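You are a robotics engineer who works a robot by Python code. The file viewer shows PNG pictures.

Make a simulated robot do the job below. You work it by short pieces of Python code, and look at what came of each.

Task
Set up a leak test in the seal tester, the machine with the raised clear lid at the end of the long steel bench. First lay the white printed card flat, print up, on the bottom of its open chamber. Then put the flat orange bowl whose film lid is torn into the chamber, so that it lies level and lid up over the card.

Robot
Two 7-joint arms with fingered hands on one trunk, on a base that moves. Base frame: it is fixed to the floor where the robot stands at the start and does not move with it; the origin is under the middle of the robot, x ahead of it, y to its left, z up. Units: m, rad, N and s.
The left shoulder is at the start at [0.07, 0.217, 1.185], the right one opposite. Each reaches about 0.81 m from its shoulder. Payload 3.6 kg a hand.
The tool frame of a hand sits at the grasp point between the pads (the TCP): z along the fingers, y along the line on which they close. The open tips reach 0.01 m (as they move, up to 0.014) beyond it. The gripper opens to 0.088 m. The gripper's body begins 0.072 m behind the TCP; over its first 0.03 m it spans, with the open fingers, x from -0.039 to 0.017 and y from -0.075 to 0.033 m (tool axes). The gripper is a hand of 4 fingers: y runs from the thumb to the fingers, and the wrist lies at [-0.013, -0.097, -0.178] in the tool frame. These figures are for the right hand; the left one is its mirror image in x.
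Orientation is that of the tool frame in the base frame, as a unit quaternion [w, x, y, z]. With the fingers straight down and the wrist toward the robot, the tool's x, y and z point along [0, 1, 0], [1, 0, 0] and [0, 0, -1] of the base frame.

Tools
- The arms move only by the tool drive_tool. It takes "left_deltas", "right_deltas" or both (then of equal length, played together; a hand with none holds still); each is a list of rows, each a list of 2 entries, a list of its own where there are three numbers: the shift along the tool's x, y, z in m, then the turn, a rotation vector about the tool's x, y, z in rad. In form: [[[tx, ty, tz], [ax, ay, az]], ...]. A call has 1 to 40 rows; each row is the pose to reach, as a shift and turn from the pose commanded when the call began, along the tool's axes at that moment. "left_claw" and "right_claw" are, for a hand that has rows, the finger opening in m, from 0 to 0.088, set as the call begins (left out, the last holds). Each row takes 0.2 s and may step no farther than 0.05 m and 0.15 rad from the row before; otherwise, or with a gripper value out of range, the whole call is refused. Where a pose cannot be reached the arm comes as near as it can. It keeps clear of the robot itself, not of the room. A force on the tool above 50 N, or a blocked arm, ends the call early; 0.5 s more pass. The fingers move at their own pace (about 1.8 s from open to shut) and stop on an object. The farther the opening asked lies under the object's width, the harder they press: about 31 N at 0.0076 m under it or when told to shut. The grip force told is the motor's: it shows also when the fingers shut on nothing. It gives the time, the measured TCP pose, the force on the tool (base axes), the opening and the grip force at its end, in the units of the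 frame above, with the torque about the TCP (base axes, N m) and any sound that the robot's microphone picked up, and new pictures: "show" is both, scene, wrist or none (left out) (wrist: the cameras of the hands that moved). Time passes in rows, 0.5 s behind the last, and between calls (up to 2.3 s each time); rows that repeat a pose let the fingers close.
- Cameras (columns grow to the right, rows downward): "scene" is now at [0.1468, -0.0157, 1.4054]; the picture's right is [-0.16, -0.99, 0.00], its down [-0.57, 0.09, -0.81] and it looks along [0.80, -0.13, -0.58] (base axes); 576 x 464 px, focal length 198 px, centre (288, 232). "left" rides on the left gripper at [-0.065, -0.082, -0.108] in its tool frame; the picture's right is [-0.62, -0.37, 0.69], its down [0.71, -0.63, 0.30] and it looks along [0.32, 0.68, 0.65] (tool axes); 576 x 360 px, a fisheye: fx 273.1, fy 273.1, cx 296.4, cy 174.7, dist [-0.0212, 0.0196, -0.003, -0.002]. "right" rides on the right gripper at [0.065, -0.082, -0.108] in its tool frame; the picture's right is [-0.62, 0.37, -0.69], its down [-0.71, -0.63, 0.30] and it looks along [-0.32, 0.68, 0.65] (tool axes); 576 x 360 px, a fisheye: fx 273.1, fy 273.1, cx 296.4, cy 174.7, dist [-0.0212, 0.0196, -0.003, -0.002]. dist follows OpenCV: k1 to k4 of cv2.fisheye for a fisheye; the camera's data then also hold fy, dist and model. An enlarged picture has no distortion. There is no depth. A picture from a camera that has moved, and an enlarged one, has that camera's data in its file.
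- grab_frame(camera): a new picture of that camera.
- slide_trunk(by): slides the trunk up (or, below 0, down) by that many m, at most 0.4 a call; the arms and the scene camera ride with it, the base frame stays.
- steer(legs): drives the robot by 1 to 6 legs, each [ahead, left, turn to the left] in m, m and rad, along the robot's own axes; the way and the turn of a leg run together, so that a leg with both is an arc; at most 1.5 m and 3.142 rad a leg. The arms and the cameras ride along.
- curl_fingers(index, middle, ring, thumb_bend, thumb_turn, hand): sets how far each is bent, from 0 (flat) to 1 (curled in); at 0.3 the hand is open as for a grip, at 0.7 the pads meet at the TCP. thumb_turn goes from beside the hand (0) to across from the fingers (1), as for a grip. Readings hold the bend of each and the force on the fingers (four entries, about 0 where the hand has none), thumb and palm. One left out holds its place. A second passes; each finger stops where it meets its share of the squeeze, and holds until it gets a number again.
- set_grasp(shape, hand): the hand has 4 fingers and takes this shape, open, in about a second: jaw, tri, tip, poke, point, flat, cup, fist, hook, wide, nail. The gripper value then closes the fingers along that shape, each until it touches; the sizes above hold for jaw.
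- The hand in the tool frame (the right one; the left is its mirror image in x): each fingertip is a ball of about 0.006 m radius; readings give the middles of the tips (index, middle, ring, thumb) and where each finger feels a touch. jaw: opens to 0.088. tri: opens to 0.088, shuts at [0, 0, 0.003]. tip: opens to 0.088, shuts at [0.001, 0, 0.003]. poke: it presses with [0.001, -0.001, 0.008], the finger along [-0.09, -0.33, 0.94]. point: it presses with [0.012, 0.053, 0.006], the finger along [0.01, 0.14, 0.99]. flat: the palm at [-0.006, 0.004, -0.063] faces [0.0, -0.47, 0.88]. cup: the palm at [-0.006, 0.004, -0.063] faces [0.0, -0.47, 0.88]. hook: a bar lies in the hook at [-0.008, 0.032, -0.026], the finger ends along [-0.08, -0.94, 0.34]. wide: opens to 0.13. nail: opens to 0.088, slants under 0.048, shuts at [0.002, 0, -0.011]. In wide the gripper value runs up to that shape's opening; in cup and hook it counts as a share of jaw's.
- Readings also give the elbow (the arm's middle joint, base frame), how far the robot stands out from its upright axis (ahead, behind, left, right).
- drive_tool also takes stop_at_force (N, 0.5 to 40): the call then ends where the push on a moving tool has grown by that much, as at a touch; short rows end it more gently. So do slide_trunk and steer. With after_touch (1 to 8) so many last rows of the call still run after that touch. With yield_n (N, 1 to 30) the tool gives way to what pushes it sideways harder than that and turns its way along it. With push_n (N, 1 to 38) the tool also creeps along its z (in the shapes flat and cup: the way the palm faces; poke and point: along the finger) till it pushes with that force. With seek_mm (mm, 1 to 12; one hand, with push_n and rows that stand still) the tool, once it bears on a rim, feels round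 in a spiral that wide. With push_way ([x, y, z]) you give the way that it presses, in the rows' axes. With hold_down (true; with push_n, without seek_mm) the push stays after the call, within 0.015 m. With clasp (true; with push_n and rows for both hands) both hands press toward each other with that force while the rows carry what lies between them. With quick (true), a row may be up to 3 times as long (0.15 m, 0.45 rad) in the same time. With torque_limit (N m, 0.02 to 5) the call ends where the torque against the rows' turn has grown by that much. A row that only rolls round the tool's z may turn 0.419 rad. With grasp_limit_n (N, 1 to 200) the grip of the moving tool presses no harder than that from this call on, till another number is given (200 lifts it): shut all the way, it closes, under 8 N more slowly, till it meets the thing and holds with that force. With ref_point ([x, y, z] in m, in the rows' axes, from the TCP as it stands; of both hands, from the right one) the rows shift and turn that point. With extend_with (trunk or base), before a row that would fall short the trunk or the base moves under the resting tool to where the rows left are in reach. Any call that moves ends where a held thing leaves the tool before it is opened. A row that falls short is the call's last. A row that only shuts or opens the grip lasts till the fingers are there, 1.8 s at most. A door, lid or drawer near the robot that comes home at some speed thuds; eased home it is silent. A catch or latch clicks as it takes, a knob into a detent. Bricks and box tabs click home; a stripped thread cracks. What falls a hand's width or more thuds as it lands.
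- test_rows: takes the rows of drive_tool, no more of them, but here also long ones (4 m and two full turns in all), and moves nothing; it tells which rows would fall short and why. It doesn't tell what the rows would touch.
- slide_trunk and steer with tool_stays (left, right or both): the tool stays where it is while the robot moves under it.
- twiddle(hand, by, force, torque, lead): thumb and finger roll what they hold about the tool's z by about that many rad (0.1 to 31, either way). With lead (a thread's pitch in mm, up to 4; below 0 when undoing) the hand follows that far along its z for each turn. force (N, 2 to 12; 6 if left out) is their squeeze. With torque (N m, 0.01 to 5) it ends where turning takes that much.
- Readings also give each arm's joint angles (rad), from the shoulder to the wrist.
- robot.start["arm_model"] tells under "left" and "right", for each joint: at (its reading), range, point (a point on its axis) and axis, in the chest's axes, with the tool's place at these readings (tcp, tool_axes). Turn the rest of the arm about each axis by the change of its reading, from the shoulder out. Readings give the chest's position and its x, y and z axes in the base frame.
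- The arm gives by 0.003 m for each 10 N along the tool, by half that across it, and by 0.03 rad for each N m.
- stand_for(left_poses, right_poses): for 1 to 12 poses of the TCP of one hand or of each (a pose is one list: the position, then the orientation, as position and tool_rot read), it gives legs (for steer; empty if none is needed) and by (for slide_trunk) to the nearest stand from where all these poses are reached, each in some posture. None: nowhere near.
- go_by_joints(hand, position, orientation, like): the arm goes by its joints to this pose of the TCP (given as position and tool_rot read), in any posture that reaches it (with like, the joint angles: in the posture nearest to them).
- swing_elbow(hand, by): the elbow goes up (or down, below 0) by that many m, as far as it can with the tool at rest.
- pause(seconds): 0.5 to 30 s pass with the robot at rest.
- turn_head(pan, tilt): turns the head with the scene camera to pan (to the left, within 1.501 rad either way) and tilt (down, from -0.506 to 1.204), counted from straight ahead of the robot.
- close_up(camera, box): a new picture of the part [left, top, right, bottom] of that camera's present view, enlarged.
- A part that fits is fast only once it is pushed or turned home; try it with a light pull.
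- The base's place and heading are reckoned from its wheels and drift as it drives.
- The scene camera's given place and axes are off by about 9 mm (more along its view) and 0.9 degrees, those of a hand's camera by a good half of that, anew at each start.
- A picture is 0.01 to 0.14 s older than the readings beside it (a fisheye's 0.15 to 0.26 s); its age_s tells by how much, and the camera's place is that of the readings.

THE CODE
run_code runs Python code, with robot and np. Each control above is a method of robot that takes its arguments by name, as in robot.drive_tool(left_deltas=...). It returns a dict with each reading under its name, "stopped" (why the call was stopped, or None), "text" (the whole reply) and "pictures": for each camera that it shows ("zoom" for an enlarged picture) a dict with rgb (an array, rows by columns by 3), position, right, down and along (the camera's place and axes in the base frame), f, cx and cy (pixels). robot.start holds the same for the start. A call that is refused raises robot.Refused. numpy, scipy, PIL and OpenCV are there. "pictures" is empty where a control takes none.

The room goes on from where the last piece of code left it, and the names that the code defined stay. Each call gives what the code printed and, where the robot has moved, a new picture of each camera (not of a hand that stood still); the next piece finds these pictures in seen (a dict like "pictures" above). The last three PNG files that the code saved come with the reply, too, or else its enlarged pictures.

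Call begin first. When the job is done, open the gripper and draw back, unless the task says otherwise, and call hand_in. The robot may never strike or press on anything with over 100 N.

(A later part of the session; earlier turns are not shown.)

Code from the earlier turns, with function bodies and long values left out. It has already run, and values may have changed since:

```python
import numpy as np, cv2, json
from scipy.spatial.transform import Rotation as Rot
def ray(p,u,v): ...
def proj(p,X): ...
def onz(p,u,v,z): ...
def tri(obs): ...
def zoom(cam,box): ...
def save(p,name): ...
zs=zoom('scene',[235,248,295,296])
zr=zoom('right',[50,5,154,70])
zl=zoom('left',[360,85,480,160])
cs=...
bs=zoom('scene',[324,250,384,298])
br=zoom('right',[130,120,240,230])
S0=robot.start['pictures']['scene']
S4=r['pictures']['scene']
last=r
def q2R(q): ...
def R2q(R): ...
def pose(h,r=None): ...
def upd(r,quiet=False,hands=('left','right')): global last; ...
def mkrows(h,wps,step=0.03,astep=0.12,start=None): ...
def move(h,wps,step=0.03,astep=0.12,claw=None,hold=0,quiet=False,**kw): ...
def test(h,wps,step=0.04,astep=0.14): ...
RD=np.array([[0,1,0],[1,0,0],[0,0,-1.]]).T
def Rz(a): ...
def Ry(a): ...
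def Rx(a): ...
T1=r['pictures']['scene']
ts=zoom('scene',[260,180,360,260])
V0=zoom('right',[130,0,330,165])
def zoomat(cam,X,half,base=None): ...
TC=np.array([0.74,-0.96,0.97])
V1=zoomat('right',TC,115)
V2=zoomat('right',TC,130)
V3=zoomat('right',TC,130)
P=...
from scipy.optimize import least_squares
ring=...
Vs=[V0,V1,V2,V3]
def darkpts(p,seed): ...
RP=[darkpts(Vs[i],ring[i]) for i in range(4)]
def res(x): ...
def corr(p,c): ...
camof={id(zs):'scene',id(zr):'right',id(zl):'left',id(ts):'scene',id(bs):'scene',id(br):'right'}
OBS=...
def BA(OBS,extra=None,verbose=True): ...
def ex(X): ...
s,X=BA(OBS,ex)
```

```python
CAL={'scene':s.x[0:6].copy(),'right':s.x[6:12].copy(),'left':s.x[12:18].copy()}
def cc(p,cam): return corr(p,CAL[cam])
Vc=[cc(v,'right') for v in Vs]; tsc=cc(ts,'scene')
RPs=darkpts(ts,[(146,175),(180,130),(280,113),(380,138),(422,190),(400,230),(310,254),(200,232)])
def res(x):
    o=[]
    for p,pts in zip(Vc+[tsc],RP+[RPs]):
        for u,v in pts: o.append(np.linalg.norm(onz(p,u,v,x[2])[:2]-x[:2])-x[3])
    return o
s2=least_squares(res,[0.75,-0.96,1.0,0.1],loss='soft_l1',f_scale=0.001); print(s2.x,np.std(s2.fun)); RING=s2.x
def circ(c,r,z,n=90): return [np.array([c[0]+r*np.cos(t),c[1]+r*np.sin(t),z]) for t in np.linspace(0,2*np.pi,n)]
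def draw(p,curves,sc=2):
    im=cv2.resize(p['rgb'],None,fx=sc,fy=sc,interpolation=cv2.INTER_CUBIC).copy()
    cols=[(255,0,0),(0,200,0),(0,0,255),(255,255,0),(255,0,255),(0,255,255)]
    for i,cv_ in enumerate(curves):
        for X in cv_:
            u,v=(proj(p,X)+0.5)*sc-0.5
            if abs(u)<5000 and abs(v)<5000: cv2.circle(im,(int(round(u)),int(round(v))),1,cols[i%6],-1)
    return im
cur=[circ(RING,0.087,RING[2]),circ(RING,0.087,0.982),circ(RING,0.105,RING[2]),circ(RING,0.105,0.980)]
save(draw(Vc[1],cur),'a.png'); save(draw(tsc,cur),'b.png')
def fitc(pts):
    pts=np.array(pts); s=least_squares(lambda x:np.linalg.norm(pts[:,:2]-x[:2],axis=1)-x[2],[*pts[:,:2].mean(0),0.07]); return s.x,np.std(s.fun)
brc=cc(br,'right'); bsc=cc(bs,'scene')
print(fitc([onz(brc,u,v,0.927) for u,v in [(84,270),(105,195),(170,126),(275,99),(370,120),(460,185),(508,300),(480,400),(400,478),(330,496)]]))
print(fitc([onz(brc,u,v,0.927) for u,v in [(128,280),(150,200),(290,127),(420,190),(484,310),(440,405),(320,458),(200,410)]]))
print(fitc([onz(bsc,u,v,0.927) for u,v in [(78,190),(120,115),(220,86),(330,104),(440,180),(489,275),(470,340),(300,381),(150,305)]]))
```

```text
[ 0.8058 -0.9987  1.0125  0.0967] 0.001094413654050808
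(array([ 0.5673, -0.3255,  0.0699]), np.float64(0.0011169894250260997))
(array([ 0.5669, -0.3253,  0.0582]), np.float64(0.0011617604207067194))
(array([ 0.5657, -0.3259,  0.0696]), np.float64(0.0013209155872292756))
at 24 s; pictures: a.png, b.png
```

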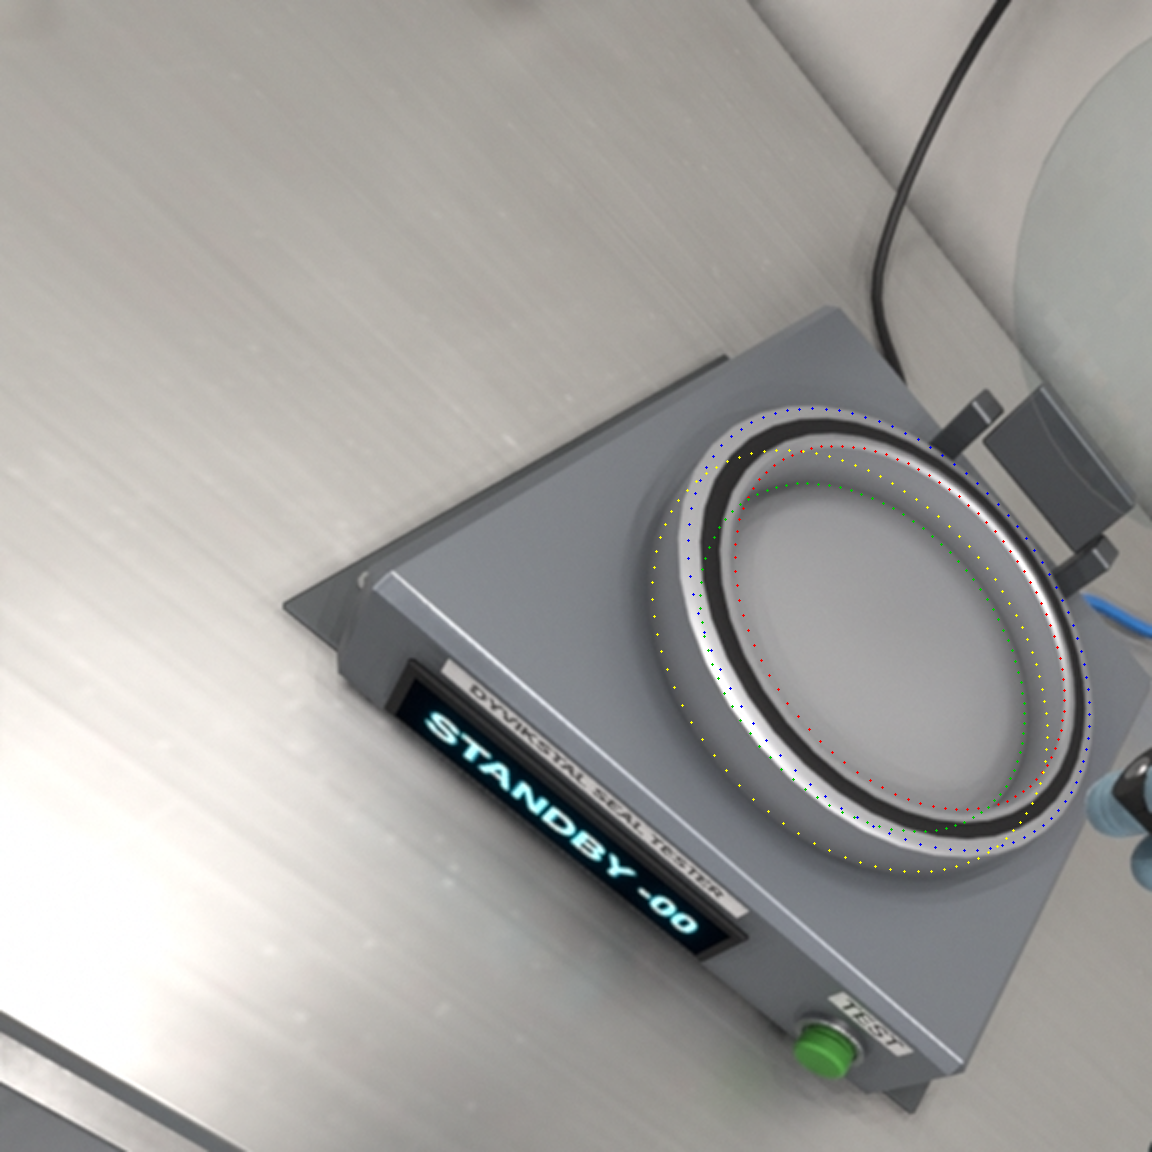

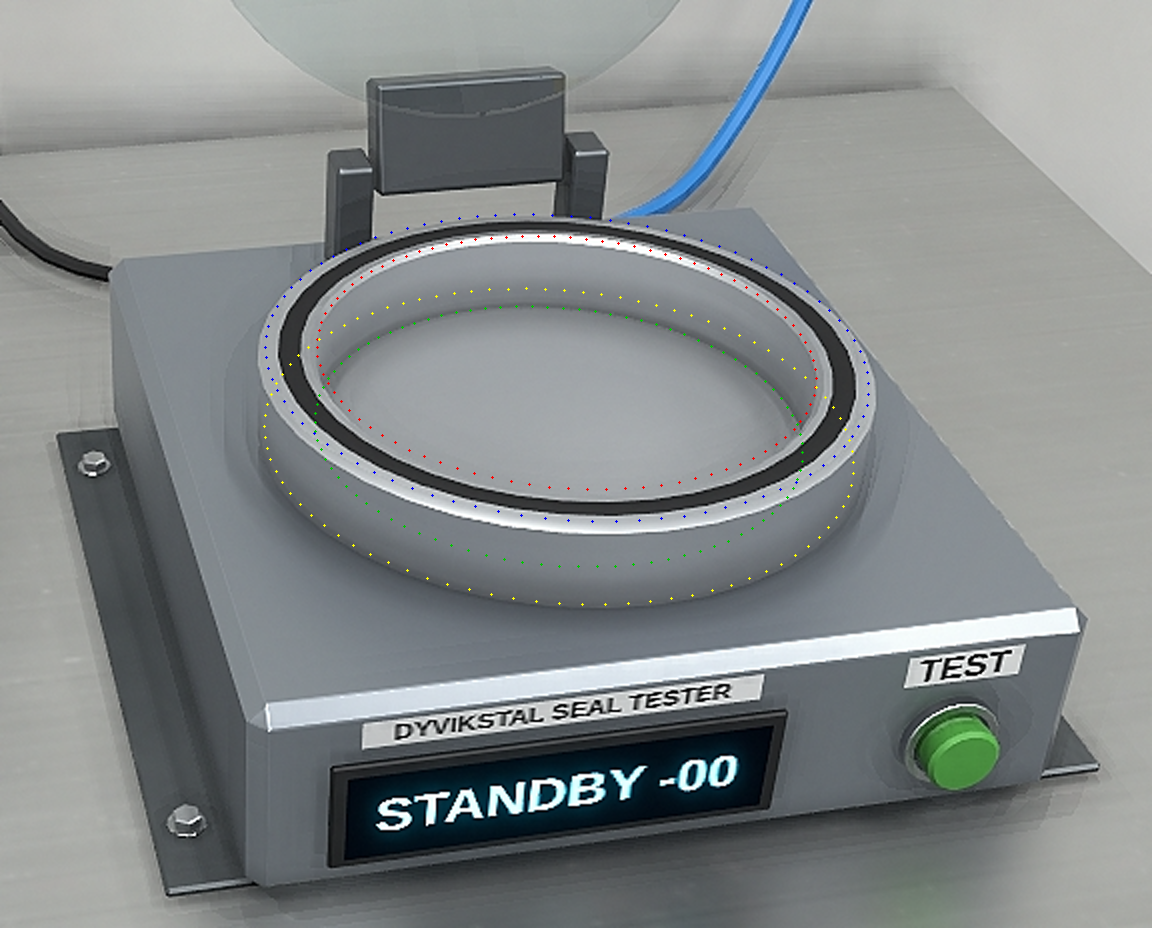

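```python
AM=robot.start['arm_model']
def fk(h,q,full=False):
    m=AM[h]; R=np.eye(3); t=np.zeros(3); pts=[]; axs=[]
    for i in range(7):
        a=np.array(m['axis'][i]);a/=np.linalg.norm(a); p=np.array(m['point'][i])
        pts.append(R@p+t); axs.append(R@a)
        Ri=Rot.from_rotvec(a*(q[i]-m['at'][i])).as_matrix()
        t=R@(p-Ri@p)+t; R=R@Ri
    P=R@np.array(m['tcp'])+t; T=R@np.array(m['tool_axes']).T
    return (P,T,np.array(pts),np.array(axs)) if full else (P,T)
def ik(h,p,R,q0,w=0.02):
    lo,hi=np.array(AM[h]['range']).T
    def f(q):
        P,T=fk(h,q); return np.r_[(P-p)*10,Rot.from_matrix(T@R.T).as_rotvec()*2,w*(q-q0)]
    s=least_squares(f,np.clip(q0,lo+0.06,hi-0.06),bounds=(lo+0.05,hi-0.05))
    return s.x,np.linalg.norm(s.fun[:3])/10,np.linalg.norm(s.fun[3:6])/2
for h in('left','right'):
    P_,T_=fk(h,last[h+'_joint angles']); ch=np.array(last['chest axes']).T
    print(ch@P_+last['chest position'],last[h+'_position'],last[h+'_joint angles'])
S0c=cc(S0,'scene');S4c=cc(S4,'scene');T1c=cc(T1,'scene')
for uv in [(160,337),(300,307),(450,278),(576,254)]: print(onz(S0c,*uv,0.9))
for uv in [(100,207),(288,202),(576,194)]: print(onz(S4c,*uv,0.9))
for uv in [(423,265),(200,304)]: print(onz(T1c,*uv,0.9))
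print(onz(T1c,318,432,0.08), onz(T1c,360,347,0.2))
print(onz(cc(zr,'right'),0,388,0.9),onz(cc(zr,'right'),252,576,0.9),onz(brc,0,362,0.9),onz(brc,272,574,0.9))
```

```text
[ 0.48   -0.6879  1.1248] [0.4804, -0.6892, 1.1251] [1.29, 0.641, -0.904, 2.073, 0.937, -1.881, 1.08]
[ 0.5993 -0.978   1.1703] [0.599, -0.979, 1.1697] [-0.874, 2.499, 1.03, 1.295, -1.176, 1.236, -2.784]
[0.4545 0.2489 0.9   ]
[ 0.4837 -0.1245  0.9   ]
[ 0.5147 -0.6737  0.9   ]
[ 0.5496 -1.3215  0.9   ]
[0.4444 0.5191 0.9   ]
[ 0.4738 -0.0131  0.9   ]
[ 0.5261 -0.9356  0.9   ]
[ 0.553  -1.3734  0.9   ]
[ 0.5103 -0.6054  0.9   ]
[ 0.2974 -0.9955  0.08  ] [ 0.5818 -1.322   0.2   ]
[ 0.4804 -0.0244  0.9   ] [ 0.4848 -0.1293  0.9   ] [ 0.4923 -0.2789  0.9   ] [ 0.4945 -0.3813  0.9   ]
at 24 s; pictures: none, as the robot has not moved
```

```python
def toolR(yaw,pitch):  # pitch: how far z points below the horizontal
    return Rz(yaw)@Ry(pitch-90)@RD
print(toolR(0,0))
rng=np.random.default_rng(0)
def iks(h,p,R,n=25):
    lo,hi=np.array(AM[h]['range']).T; out=[]
    for i in range(n):
        q,e1,e2=ik(h,p,R,rng.uniform(lo,hi),w=0.002)
        if e1<0.002 and e2<0.01:
            P_,T_,pts,_=fk(h,q,True); out.append((np.min(np.minimum(q-lo,hi-q)),q,pts[3]))
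    out.sort(key=lambda x:-x[0]); return out
def show(h,p,R,k=4):
    o=iks(h,np.array(p),R); print(h,p,len(o))
    for m,q,el in o[:k]: print('   ',round(m,2),np.round(q,2),'elbow',np.round(el,2))
show('left',[0.55,0.22,-0.28],toolR(0,0))
show('left',[0.62,0.22,-0.2],toolR(0,0))
show('left',[0.62,0.22,-0.28],toolR(27,90))
show('left',[0.5,0.22,-0.28],toolR(0,90))
show('left',[0.68,0.15,-0.15],toolR(0,40))
```

```text
[[ 0.  0.  1.]
 [ 1.  0.  0.]
 [ 0.  1. -0.]]
left [0.55, 0.22, -0.28] 13
    0.75 [ 0.22  0.73 -0.92  1.48  1.21  1.26 -0.59] elbow [ 0.14  0.38 -0.21]
    0.74 [-0.08  0.34 -0.3   1.48  0.56  0.94 -0.31] elbow [ 0.08  0.3  -0.27]
    0.5 [ 0.57  0.83 -1.43  1.48 -1.63 -1.49  2.5 ] elbow [ 0.19  0.4  -0.17]
    0.41 [ 0.77  0.83 -1.7   1.48 -1.49 -1.6   2.5 ] elbow [ 0.21  0.4  -0.15]
left [0.62, 0.22, -0.2] 15
    0.95 [ 0.41  0.73 -0.88  1.52  1.34  1.06 -0.66] elbow [ 0.18  0.39 -0.2 ]
    0.92 [ 0.45  0.76 -0.94  1.52  1.38  1.09 -0.67] elbow [ 0.18  0.39 -0.19]
    0.88 [ 0.5   0.78 -1.02  1.52  1.43  1.13 -0.68] elbow [ 0.19  0.39 -0.18]
    0.71 [ 0.76  0.85 -1.39  1.52  1.64  1.3  -0.69] elbow [ 0.22  0.41 -0.14]
left [0.62, 0.22, -0.28] 18
    0.64 [ 1.09  0.75 -1.21  1.55  0.61 -1.36  1.28] elbow [ 0.27  0.39 -0.09]
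    0.5 [ 1.72  0.71 -2.07  1.55  0.99 -1.07  1.58] elbow [0.3  0.38 0.02]
    0.48 [ 0.63  0.4  -0.49  1.55  0.13 -1.53  0.86] elbow [ 0.24  0.31 -0.2 ]
    0.48 [ 0.56  0.23 -0.3   1.55 -0.05 -1.53  0.7 ] elbow [ 0.24  0.27 -0.22]
left [0.5, 0.22, -0.28] 16
    0.4 [ 0.1   0.23 -0.05  2.11  0.17 -1.55  0.16] elbow [ 0.13  0.28 -0.27]
    0.4 [ 0.6   1.1  -0.82  2.11  0.66 -1.2   0.92] elbow [ 0.17  0.45 -0.11]
    0.4 [ 0.64  1.12 -0.87  2.11  0.67 -1.19  0.94] elbow [ 0.17  0.46 -0.1 ]
    0.4 [ 0.76  1.16 -1.01  2.11  0.69 -1.16  0.99] elbow [ 0.17  0.46 -0.09]
left [0.68, 0.15, -0.15] 10
    0.76 [ 0.6   0.55 -0.66  1.76 -0.34 -0.78  1.06] elbow [ 0.23  0.35 -0.19]
    0.76 [ 1.32  0.83 -1.59  1.76 -0.26 -0.94  1.73] elbow [ 0.27  0.4  -0.05]
    0.51 [ 0.38  0.11 -0.23  1.76 -0.28 -0.64  0.42] elbow [ 0.2   0.24 -0.25]
    0.44 [ 0.36  0.04 -0.18  1.76 -0.26 -0.62  0.33] elbow [ 0.19  0.22 -0.25]
at 24 s; pictures: none, as the robot has not moved
```

```python
def head(r): print('   |',[l for l in r['text'].split('\n') if not any(l.startswith(k) for k in ('time','left_','right_','trunk travel','robot x','stands out','chest','head pan'))])
_upd=upd
def upd(r,quiet=False,hands=('left','right')):
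    _upd(r,quiet,hands)
    if not quiet: head(r)
    return r
r=move('right',[([0.42,-1.14,1.196],RD)])
print(r['right_joint angles'],r['right_elbow'])
r=upd(robot.steer(legs=[[-0.03,0.53,0.06]]))
r=upd(robot.turn_head(pan=0.1,tilt=0.8))
```

```text
t 26.5 stopped None base [-0.0092, -0.7742, -0.008] chest z 1.184
  right [0.4208, -1.1404, 1.1975] [0.001, 0.707, 0.708, 0.0] F [0.3, 0.7, 0.6] gap 0.0876 grip 0.0 ff [0.0, 0.0, 0.1, 0.0, 0.0, 0.0]
   | ["right joints allow a turn about the tool's z of: [2.443, -0.175]"]
[-0.309, 1.539, 0.944, 2.053, -1.585, 1.566, -2.695] [0.0782, -1.2651, 1.1924]
t 34.0 stopped None base [-0.0447, -0.2466, 0.058] chest z 1.1859
  left [0.4336, -0.1339, 1.1242] [-0.001, 0.687, 0.727, 0.0] F [0.3, -0.4, -0.4] gap 0.0878 grip 0.1 ff [0.0, 0.0, 0.0, 0.1, 0.0, 0.0]
  right [0.406, -0.5877, 1.1966] [0.0, 0.682, 0.731, 0.0] F [0.6, -1.0, -0.8] gap 0.0876 grip 0.0 ff [0.0, 0.0, 0.0, 0.1, 0.0, 0.1]
   | []
t 35.2 stopped None base [-0.0447, -0.2467, 0.058] chest z 1.1852
  left [0.4336, -0.1318, 1.1251] [-0.001, 0.687, 0.727, 0.0] F [-0.8, -0.1, 0.0] gap 0.0878 grip 0.1 ff [0.0, 0.1, 0.0, 0.0, 0.0, 0.0]
  right [0.405, -0.5867, 1.1973] [0.0, 0.682, 0.731, 0.0] F [0.2, -0.3, 0.3] gap 0.0876 grip 0.0 ff [0.1, 0.0, 0.0, 0.0, 0.0, 0.0]
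   | []
at 35 s; pictures: scene, right, left
```

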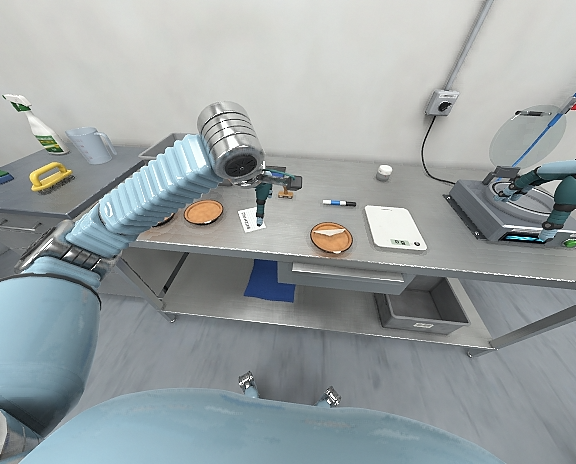

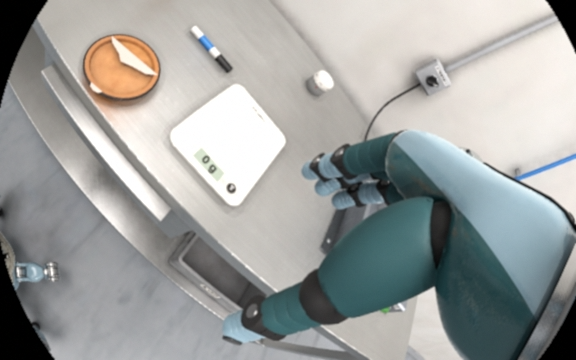

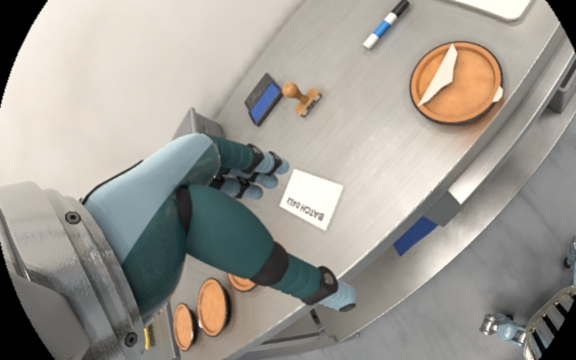

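```python
z1=zoom('left',[155,260,265,358])
z2=zoom('left',[265,155,360,245])
z3=zoom('left',[400,25,520,140])
```

```text
at 35 s; pictures: 039_zoom.png, 040_zoom.png, 041_zoom.png
```

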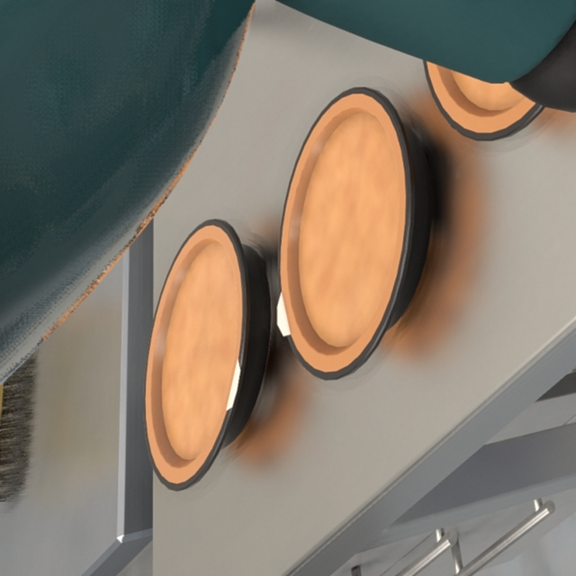

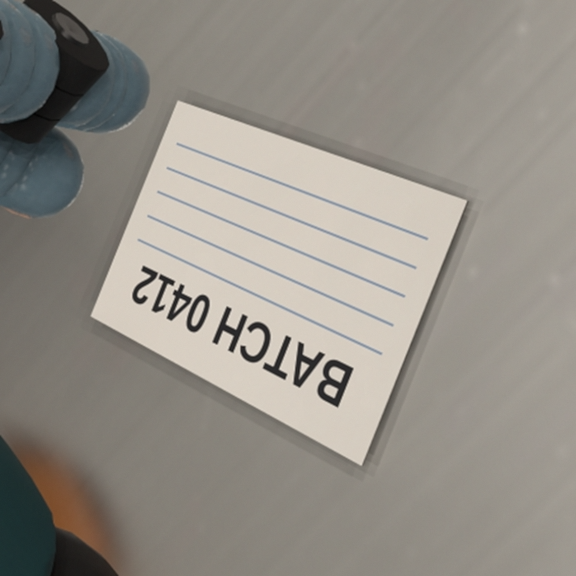

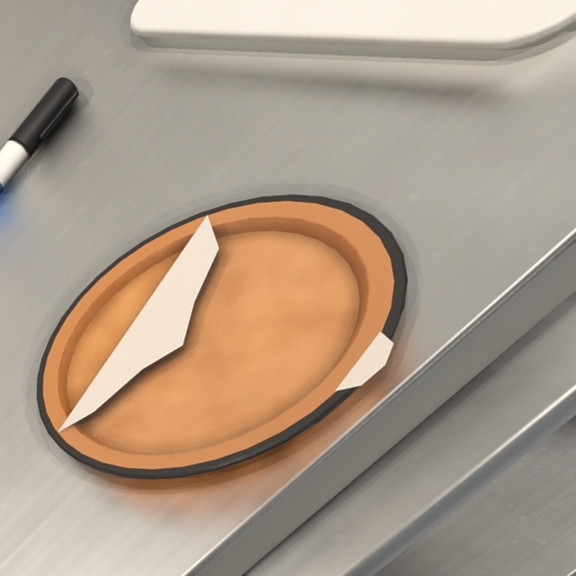

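```python
z2c=cc(z2,'left'); z3c=cc(z3,'left')
for k,uv in {'B':(362,465),'2':(91,317),'2l':(178,100),'Bl':(467,200)}.items(): print(k,onz(z2c,*uv,0.9),X['c'+k])
for k,uv in {'b1':(58,432),'b2':(207,215),'b4':(336,391),'b5':(381,333)}.items(): print(k,onz(z3c,*uv,0.9274),X[k])
print(onz(z3c,182,575,0.9),onz(z3c,575,230,0.9))
z4=zoom('right',[70,20,175,112]); z5=zoom('scene',[300,212,364,262])
r=move('left',[([0.50,-0.06,1.04],toolR(10,90))],claw=0.044,hold=3)
z6=zoomat('left',[0.631,-0.03,0.9],85)
```

```text
B [ 0.557  -0.0237  0.9   ] [ 0.5568 -0.0288  0.9   ]
2 [0.6651 0.0404 0.9   ] [0.6666 0.0354 0.9   ]
2l [ 0.704  -0.0245  0.9   ] [ 0.7053 -0.0301  0.8999]
Bl [ 0.5955 -0.0883  0.9   ] [ 0.5954 -0.0943  0.9001]
b1 [ 0.5803 -0.2526  0.9274] [ 0.5801 -0.2605  0.9274]
b2 [ 0.6116 -0.3658  0.9274] [ 0.6112 -0.3757  0.9273]
b4 [ 0.5014 -0.3216  0.9274] [ 0.4997 -0.33    0.9275]
b5 [ 0.5077 -0.3458  0.9274] [ 0.5061 -0.3552  0.9274]
[ 0.4944 -0.2391  0.9   ] [ 0.5032 -0.4125  0.9   ]
t 37.3 stopped None base [-0.0447, -0.2467, 0.058] chest z 1.1856
  left [0.5005, -0.0624, 1.0396] [0.0, 0.643, 0.766, 0.001] F [0.1, 0.1, 0.1] gap 0.0444 grip 0.1 ff [0.0, 0.0, 0.0, 0.0, 0.0, 0.0]
   | ["left joints allow a turn about the tool's z of: [3.491, -2.443]"]
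at 37 s; pictures: scene, left, 042_zoom.png, 043_zoom.png, 046_zoom.png
```

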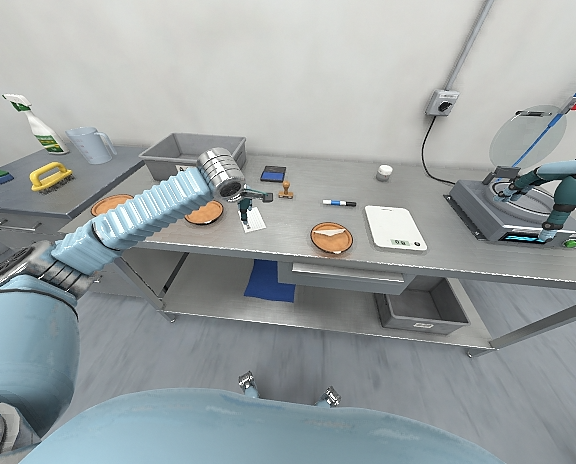

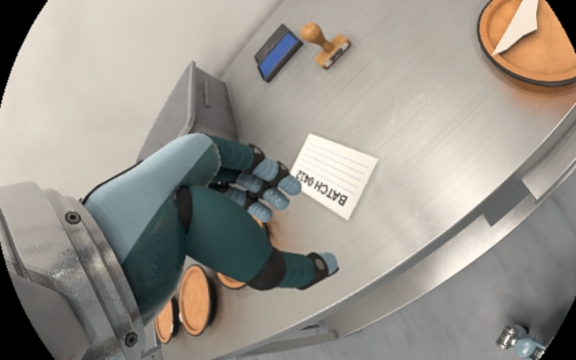

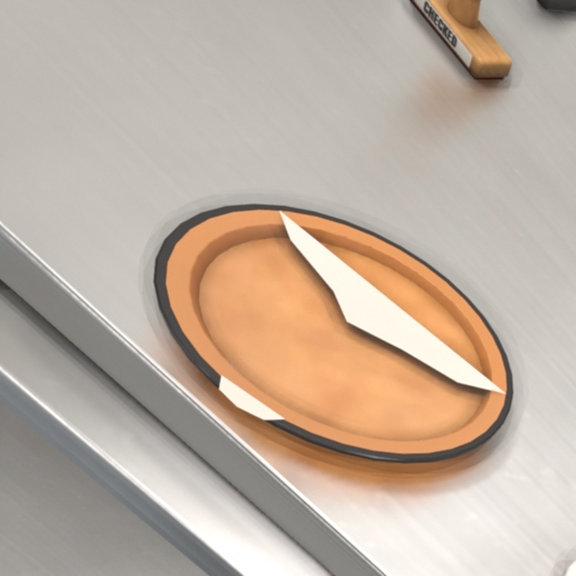

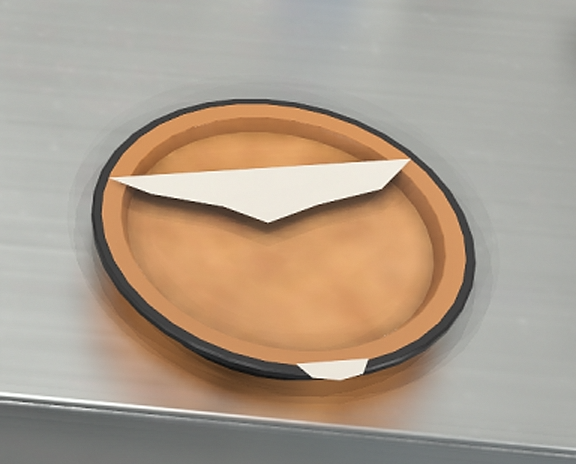

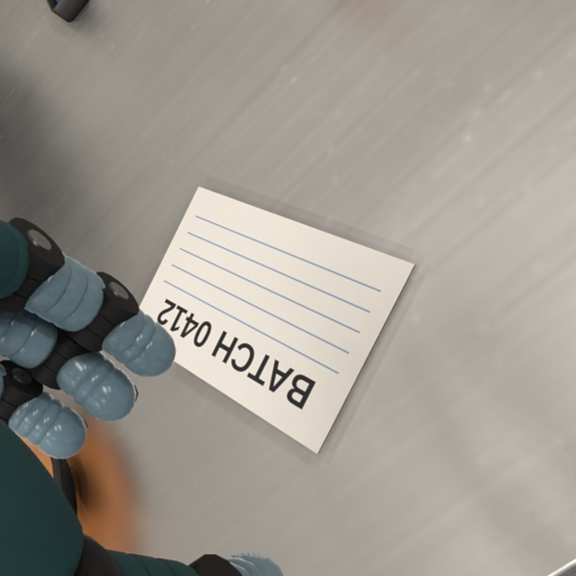

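```python
for v,c in ((z2,'left'),(z3,'left'),(z6,'left'),(z4,'right'),(z5,'scene')): camof[id(v)]=c
OBS.update({'dB':[(z2,362,465),(z6,317,453)],'d2l':[(z2,178,100),(z6,199,186)],'dBl':[(z2,467,200),(z6,415,264)],
'e1':[(z3,58,432),(z4,279,210),(z5,108,178)],'e2':[(z3,207,215),(z4,506,394),(z5,411,159)],'e3':[(z3,184,345),(z4,346,321),(z5,268,222)],'e4':[(z3,336,391),(z4,221,375),(z5,296,364)],'e5':[(z3,381,333),(z4,285,419),(z5,368,359)]})
def ex2(X):
    return ex(X)+[(X[k][2]-X['cB'][2])/0.001 for k in('dB','d2l','dBl')]+[(X[k][2]-X['b1'][2])/0.001 for k in('e1','e2','e4','e5')]
s,X=BA(OBS,ex2)
CAL={'scene':s.x[0:6].copy(),'right':s.x[6:12].copy(),'left':s.x[12:18].copy()}
print(last['left_fingertips'])
```

```text
cost 16.73028341710972
[[ 0.0141  0.025  -0.0117 -0.0002 -0.0058 -0.012 ]
 [ 0.0031  0.0016  0.0063 -0.0016 -0.0025  0.014 ]
 [ 0.0048  0.0009  0.0068  0.0015  0.0008 -0.0062]]
tFL [ 0.669  -0.8406  0.902 ]
tFR [ 0.6839 -1.1699  0.9034]
tRLt [ 0.9542 -0.8566  0.9798]
tRL [ 0.9486 -0.8288  0.9038]
tTFL [ 0.6662 -0.8717  0.9802]
tTFR [ 0.6784 -1.1402  0.9801]
cB [ 0.5564 -0.0283  0.9004]
c2 [0.6665 0.0358 0.9004]
c2l [ 0.7051 -0.0299  0.9003]
cBl [ 0.5949 -0.094   0.9005]
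b1 [ 0.5821 -0.2603  0.9225]
b2 [ 0.6135 -0.3767  0.9223]
b3 [ 0.5655 -0.3205  0.9254]
b4 [ 0.5007 -0.3303  0.9227]
b5 [ 0.5072 -0.3558  0.9225]
dB [ 0.5583 -0.0223  0.9004]
d2l [ 0.7064 -0.0233  0.9004]
dBl [ 0.5968 -0.0876  0.9004]
e1 [ 0.5854 -0.2536  0.9224]
e2 [ 0.6169 -0.3697  0.9222]
e3 [ 0.5688 -0.3139  0.9255]
e4 [ 0.5041 -0.3239  0.9226]
e5 [ 0.511  -0.349   0.9222]
[[-0.0049, 0.0285, 0.003], [0.009, 0.0279, 0.0033], [0.0229, 0.0296, 0.0006], [-0.0005, -0.0289, 0.0021]]
at 37 s; pictures: none, as the robot has not moved
```

```python
cen=np.array([0.6324,-0.0228,0.9]); a=np.radians(30.4); ax=np.array([np.cos(a),np.sin(a),0])
p=cen+0.022*ax
Rs=toolR(30.4,89)
r=move('left',[([p[0],p[1],0.96],Rs),([p[0],p[1],0.925],Rs)],hold=2)
r=move('left',[([p[0],p[1],0.900],Rs)],step=0.002,stop_at_force=2.5,show='wrist')
print(r['left_fingertips'])
```

```text
t 39.6 stopped None base [-0.0447, -0.2467, 0.058] chest z 1.1855
  left [0.651, -0.0108, 0.9244] [0.006, 0.495, 0.869, 0.007] F [-0.3, 0.2, -0.6] gap 0.0444 grip 0.1 ff [0.0, 0.0, 0.1, 0.0, 0.0, 0.0]
   | ["left joints allow a turn about the tool's z of: [1.396, -0.698]"]
t 42.0 stopped stopped in row 9 (left hand): the force on the tool changed by as much as was asked; the commanded pose now lies on the row's line, as far along as the tool got base [-0.0447, -0.2467, 0.058] chest z 1.1855
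  left [0.6503, -0.011, 0.9134] [0.005, 0.497, 0.868, 0.006] F [0.2, 0.3, 0.9] gap 0.0444 grip 0.1 ff [0.0, 0.0, 0.1, 0.1, 0.0, 0.1]
   | ["left joints allow a turn about the tool's z of: [1.396, -0.698]", "stopped in row 9 (left hand): the force on the tool changed by as much as was asked; the commanded pose now lies on the row's line, as far along as the tool got"]
[[-0.0049, 0.0285, 0.003], [0.009, 0.0279, 0.0033], [0.0229, 0.0296, 0.0006], [-0.0005, -0.0289, 0.0021]]
at 42 s; pictures: scene, left
```

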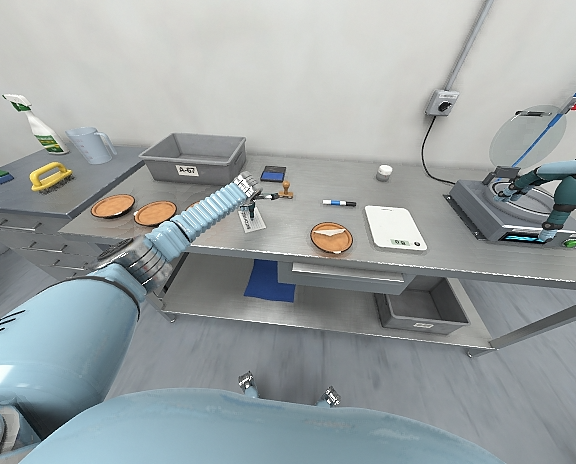

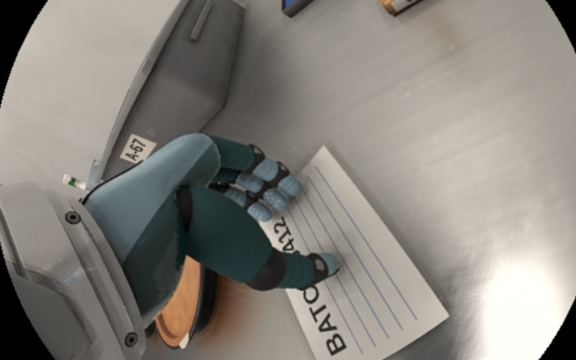

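```python
Z=[[0,0,0],[0,0,0]]
r=upd(robot.drive_tool(left_deltas=[Z]*8,push_n=4,show='wrist'),hands=('left',))
print(r['left_fingertips'])
```

```text
t 43.8 stopped None base [-0.0447, -0.2467, 0.058] chest z 1.1855
  left [0.65, -0.0111, 0.9131] [0.005, 0.497, 0.868, 0.005] F [-0.5, -0.2, 3.0] gap 0.0444 grip 0.0 ff [0.0, 0.0, 0.1, 0.0, 2.3, 0.0]
   | ["left joints allow a turn about the tool's z of: [1.396, -0.524]"]
[[-0.0049, 0.0285, 0.003], [0.009, 0.0279, 0.0033], [0.0229, 0.0296, 0.0006], [-0.0005, -0.0289, 0.0021]]
at 44 s; pictures: scene
```

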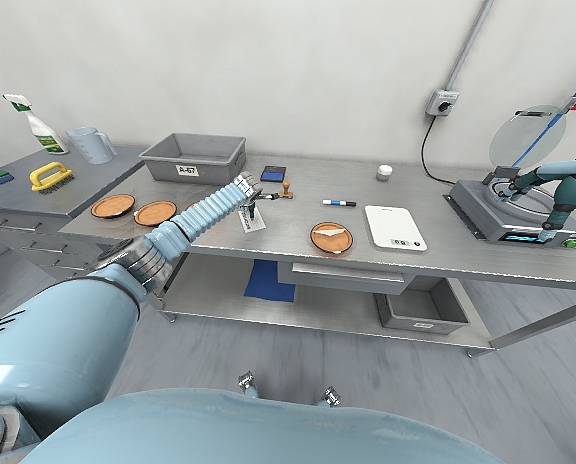

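```python
p0,R0=pose('left')
r=move('left',[(p0+[0,0,-0.0006],R0@Rot.from_rotvec([-0.025,0,0]).as_matrix())],hold=6,push_n=5)
print(r['left_fingertips'], pose('left')[1])
```

```text
t 45.4 stopped None base [-0.0447, -0.2467, 0.058] chest z 1.1868
  left [0.6514, -0.0101, 0.9144] [0.01, 0.498, 0.867, 0.016] F [-0.2, 0.6, 5.3] gap 0.045 grip 0.0 ff [0.0, 0.1, 0.0, 0.0, 4.8, 0.1]
   | ["left joints allow a turn about the tool's z of: [1.396, -0.698]"]
[[-0.0049, 0.0285, 0.003], [0.009, 0.0279, 0.0033], [0.0229, 0.0296, 0.0006], [0.0004, -0.0288, 0.0024]] [[-0.5038  0.8632  0.0333]
 [ 0.8638  0.5035  0.0178]
 [-0.0014  0.0377 -0.9993]]
at 45 s; pictures: scene
```

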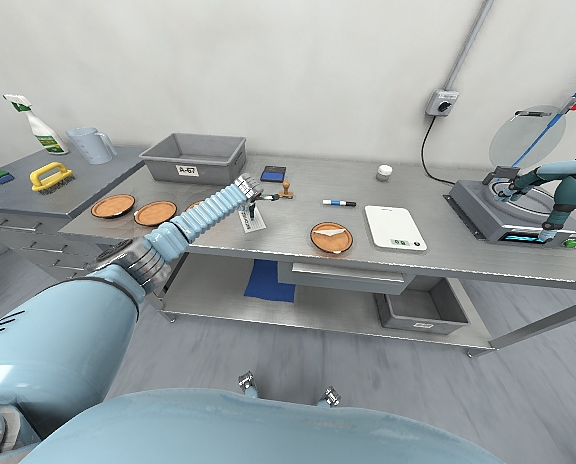

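```python
def tips(h,r=None):
    r=r or last; p,R=pose(h,r); return np.array([p+R@np.array(t) for t in r[h+'_fingertips']])
rows=[[[0,0,0],[0.015*i,0,0]] for i in (1,2,3)]; rows+=[rows[-1]]*5
r=upd(robot.drive_tool(left_deltas=rows,push_n=5,ref_point=[0,-0.029,0.008]),hands=('left',))
print(tips('left'))
```

```text
t 47.5 stopped None base [-0.0447, -0.2467, 0.058] chest z 1.1868
  left [0.6524, -0.011, 0.9117] [0.0, 0.498, 0.867, -0.001] F [-0.1, 0.5, 5.8] gap 0.043 grip 0.1 ff [0.0, 3.6, 0.1, 0.1, 2.5, 0.1]
   | ["left joints allow a turn about the tool's z of: [1.396, -0.524]"]
[[ 0.6795 -0.0009  0.9087]
 [ 0.6713  0.0104  0.908 ]
 [ 0.6664  0.0237  0.911 ]
 [ 0.6281 -0.0245  0.9083]]
at 48 s; pictures: scene
```

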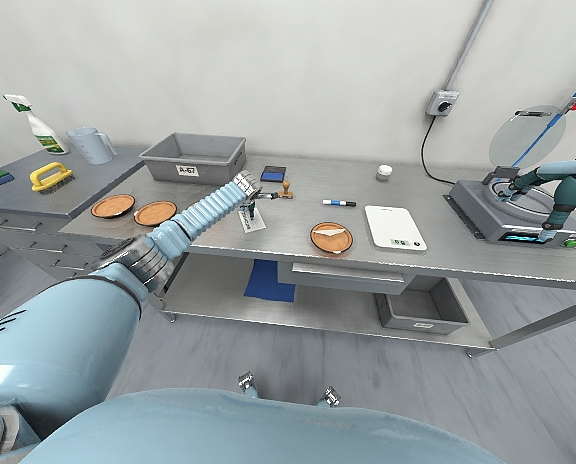

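```python
p0,R0=pose('left')
r=move('left',[([0.59,-0.015,p0[2]],toolR(8,90))],step=0.006,astep=0.04,push_n=5,hold=2,show='wrist')
print(tips('left'))
```

```text
t 50.6 stopped None base [-0.0447, -0.2467, 0.058] chest z 1.1868
  left [0.5889, -0.014, 0.9105] [0.001, 0.655, 0.755, 0.002] F [0.5, -1.0, 4.0] gap 0.044 grip 0.1 ff [2.0, 0.2, 0.0, 0.0, 1.5, 0.1]
   | ["left joints allow a turn about the tool's z of: [1.571, -1.571]"]
[[ 0.6178 -0.0148  0.9076]
 [ 0.6145 -0.0013  0.907 ]
 [ 0.615   0.0128  0.9101]
 [ 0.562  -0.0181  0.9079]]
at 51 s; pictures: scene, left
```

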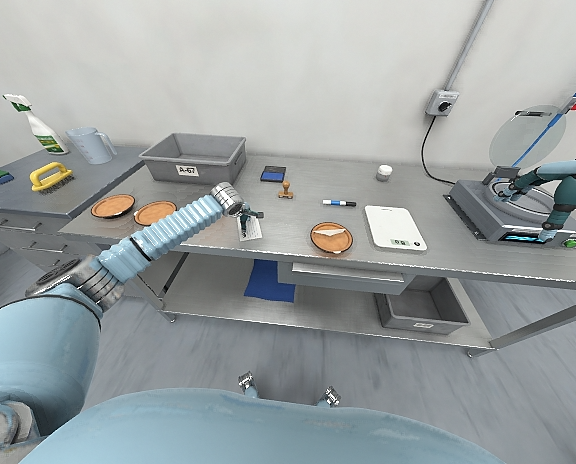

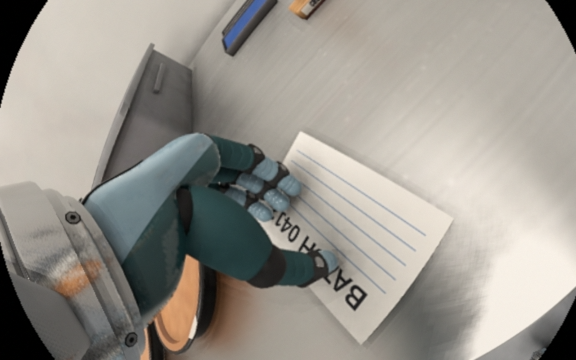

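```python
def cardfit(p,pts,z=0.901):
    Q={k:onz(p,*uv,z) for k,uv in pts.items()}
    M={'B':(-.0635,.038),'2':(.0635,.038),'2l':(.0635,-.038),'Bl':(-.0635,-.038)}
    def f(x):
        R=Rz(x[2])[:2,:2]; return np.concatenate([x[:2]+R@np.array(M[k])-Q[k][:2] for k in Q])
    s=least_squares(f,[*np.mean([q[:2] for q in Q.values()],0),10]); print(Q,'fit',s.x,'err',np.abs(s.fun).max()); return s.x
L=cc(seen['left'],'left')
cardfit(L,{'B':(363,344),'2l':(301,131),'Bl':(454,219)})
```

```text
{'B': array([ 0.5149, -0.0174,  0.901 ]), '2l': array([ 0.6598, -0.0346,  0.901 ]), 'Bl': array([ 0.5449, -0.0847,  0.901 ])} fit [ 0.5874 -0.0254 23.906 ] err 0.00120702622260202
at 51 s; pictures: none, as the robot has not moved
```

```python
p0,R0=pose('left')
cen=np.array([0.5874,-0.0254,0.9]); a=np.radians(23.9); ax=np.array([np.cos(a),np.sin(a),0]); lat=np.array([-ax[1],ax[0],0])
p=cen+0.022*ax-0.010*lat
Rs=toolR(22,90)
r=move('left',[(p0+[0,0,0.015],R0),([p[0],p[1],0.925],Rs),([p[0],p[1],0.916],Rs)],step=0.01,hold=2,quiet=True)
r=upd(robot.drive_tool(left_deltas=[Z]*8,push_n=4),hands=('left',))
p0,R0=pose('left')
r=move('left',[(p0+[-0.05,0.0,0],toolR(15,90))],step=0.01,astep=0.04,push_n=4,hold=1,show='wrist')
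print(tips('left'))
```

```text
t 54.4 stopped None base [-0.0447, -0.2467, 0.058] chest z 1.1855
  left [0.6112, -0.0266, 0.9121] [0.0, 0.562, 0.827, -0.001] F [0.6, 0.1, 4.8] gap 0.0433 grip 0.0 ff [1.4, 3.0, 0.0, 0.0, 0.1, 0.1]
   | ["left joints allow a turn about the tool's z of: [1.571, -1.047]"]
t 56.2 stopped None base [-0.0447, -0.2467, 0.058] chest z 1.1861
  left [0.5626, -0.0268, 0.9109] [0.0, 0.605, 0.796, 0.0] F [0.6, -0.2, 3.3] gap 0.0433 grip 0.1 ff [0.0, 3.7, 0.0, 0.1, 0.0, 0.0]
   | ["left joints allow a turn about the tool's z of: [2.094, -1.745]"]
[[ 0.5898 -0.0242  0.9075]
 [ 0.5864 -0.0098  0.9081]
 [ 0.585   0.0032  0.9103]
 [ 0.5358 -0.0343  0.9087]]
at 56 s; pictures: scene, left
```

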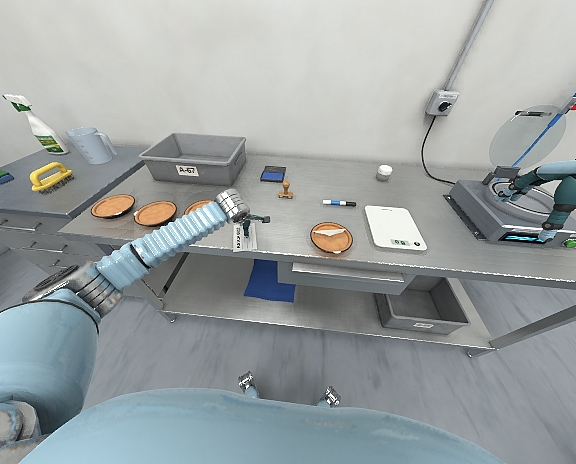

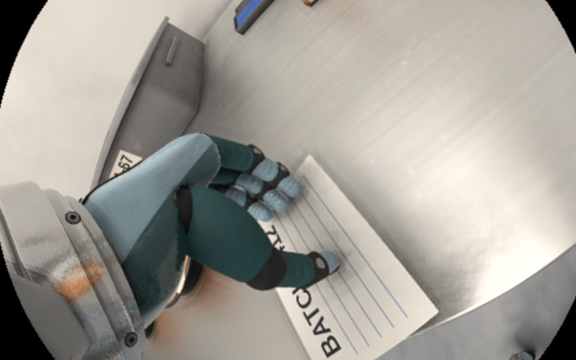

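```python
L=cc(seen['left'],'left')
cardfit(L,{'2l':(309,154),'Bl':(438,312)})
for uv in [(440,324),(520,283),(572,247),(380,355)]: print(onz(L,*uv,0.901))
zc=zoom('scene',[205,200,295,272]); zd=zoom('left',[300,230,520,360])
```

```text
{'2l': array([ 0.6115, -0.0391,  0.901 ]), 'Bl': array([ 0.4921, -0.0805,  0.901 ])} fit [ 0.5394 -0.0239 19.0978] err 0.0003159289789603781
[ 0.4866 -0.0797  0.901 ]
[ 0.4882 -0.1177  0.901 ]
[ 0.4893 -0.1439  0.901 ]
[ 0.4808 -0.047   0.901 ]
at 56 s; pictures: 063_zoom.png, 064_zoom.png
```

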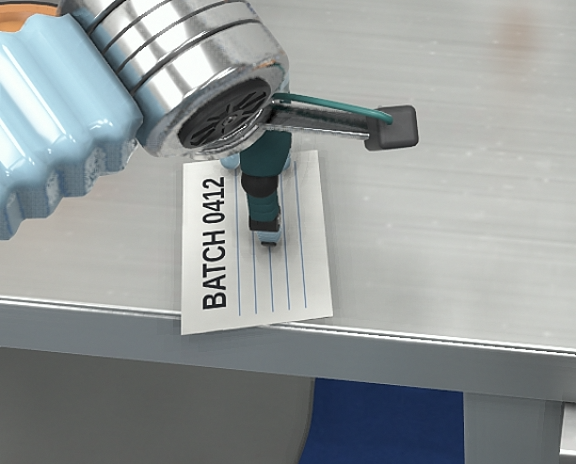

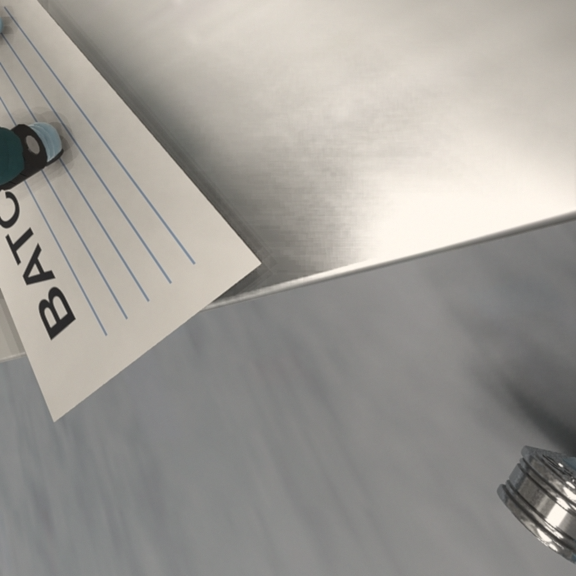

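```python
p0,R0=pose('left')
r=upd(robot.drive_tool(left_deltas=[Z]*3,push_n=4),hands=('left',),quiet=True)
p0,R0=pose('left')
r=move('left',[(p0+[-0.037,-0.003,0],toolR(8,89.5))],step=0.01,astep=0.04,push_n=4,hold=1,show='wrist')
print(tips('left'))
zc=zoom('scene',[200,205,290,277])
```

```text
t 58.7 stopped None base [-0.0447, -0.2467, 0.058] chest z 1.1845
  left [0.5257, -0.0293, 0.9125] [0.001, 0.657, 0.754, 0.002] F [0.7, -0.1, 5.5] gap 0.0441 grip 0.0 ff [0.1, 3.7, 0.0, 0.1, 1.4, 0.1]
   | ["left joints allow a turn about the tool's z of: [2.443, -2.443]"]
[[ 0.5544 -0.03    0.9096]
 [ 0.5516 -0.0172  0.9085]
 [ 0.5519 -0.0026  0.9121]
 [ 0.4968 -0.0327  0.9094]]
at 59 s; pictures: scene, left, 067_zoom.png
```

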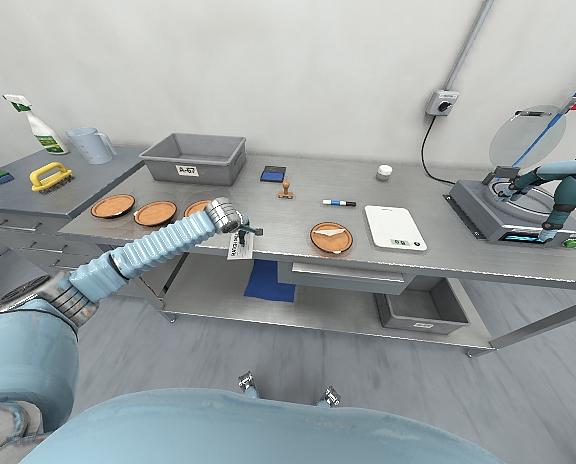

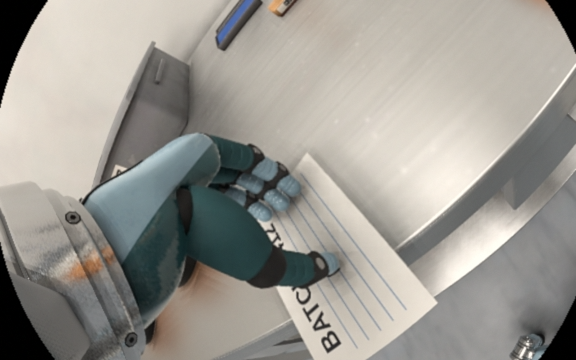

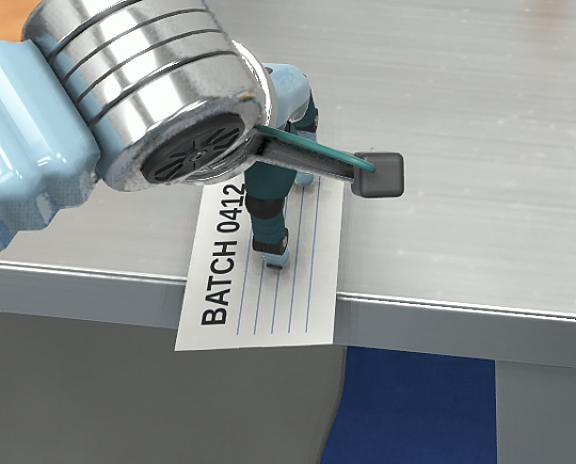

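```python
p0,R0=pose('left')
r=move('left',[(p0+[0,0,0.012],R0)],step=0.004,quiet=True)
r=move('left',[(p0+[-0.06,-0.02,0.08],R0)],hold=3,show='wrist')
L=cc(r['pictures']['left'],'left')
zc=zoom('scene',[200,205,290,277]); zd=zoomat('left',[0.5,-0.03,0.9],110)
print(r['left_joint angles'])
test('left',[([0.40,-0.05,1.0],toolR(12,45)),([0.385,-0.055,0.96],toolR(12,0)),([0.385,-0.055,0.902],toolR(12,0)),([0.46,-0.04,0.902],toolR(12,0))]);
```

```text
t 61.3 stopped None base [-0.0447, -0.2467, 0.058] chest z 1.1858
  left [0.4658, -0.0499, 0.9915] [0.001, 0.658, 0.753, 0.002] F [0.6, 0.2, 0.8] gap 0.0435 grip 0.0 ff [0.0, 0.0, 0.0, 0.0, 0.0, 0.0]
   | ["left joints allow a turn about the tool's z of: [3.84, -2.094]"]
[0.96, 0.927, -0.953, 2.087, 0.738, -1.511, 1.035]
left hand would fall short: row 5, 6 (row 5: joint 4 at its end (1 is at the shoulder); short by 0.003 m and 0.017 rad; another posture of the arm reaches the last pose; with extend_with the robot looks for a place from which the rows are in reach)
left fingertips at the last pose, as now bent (base frame): [[0.464, -0.043, 0.93], [0.462, -0.028, 0.93], [0.455, -0.016, 0.931], [0.463, -0.038, 0.874]]
at 61 s; pictures: scene, left, 071_zoom.png, 073_zoom.png
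```

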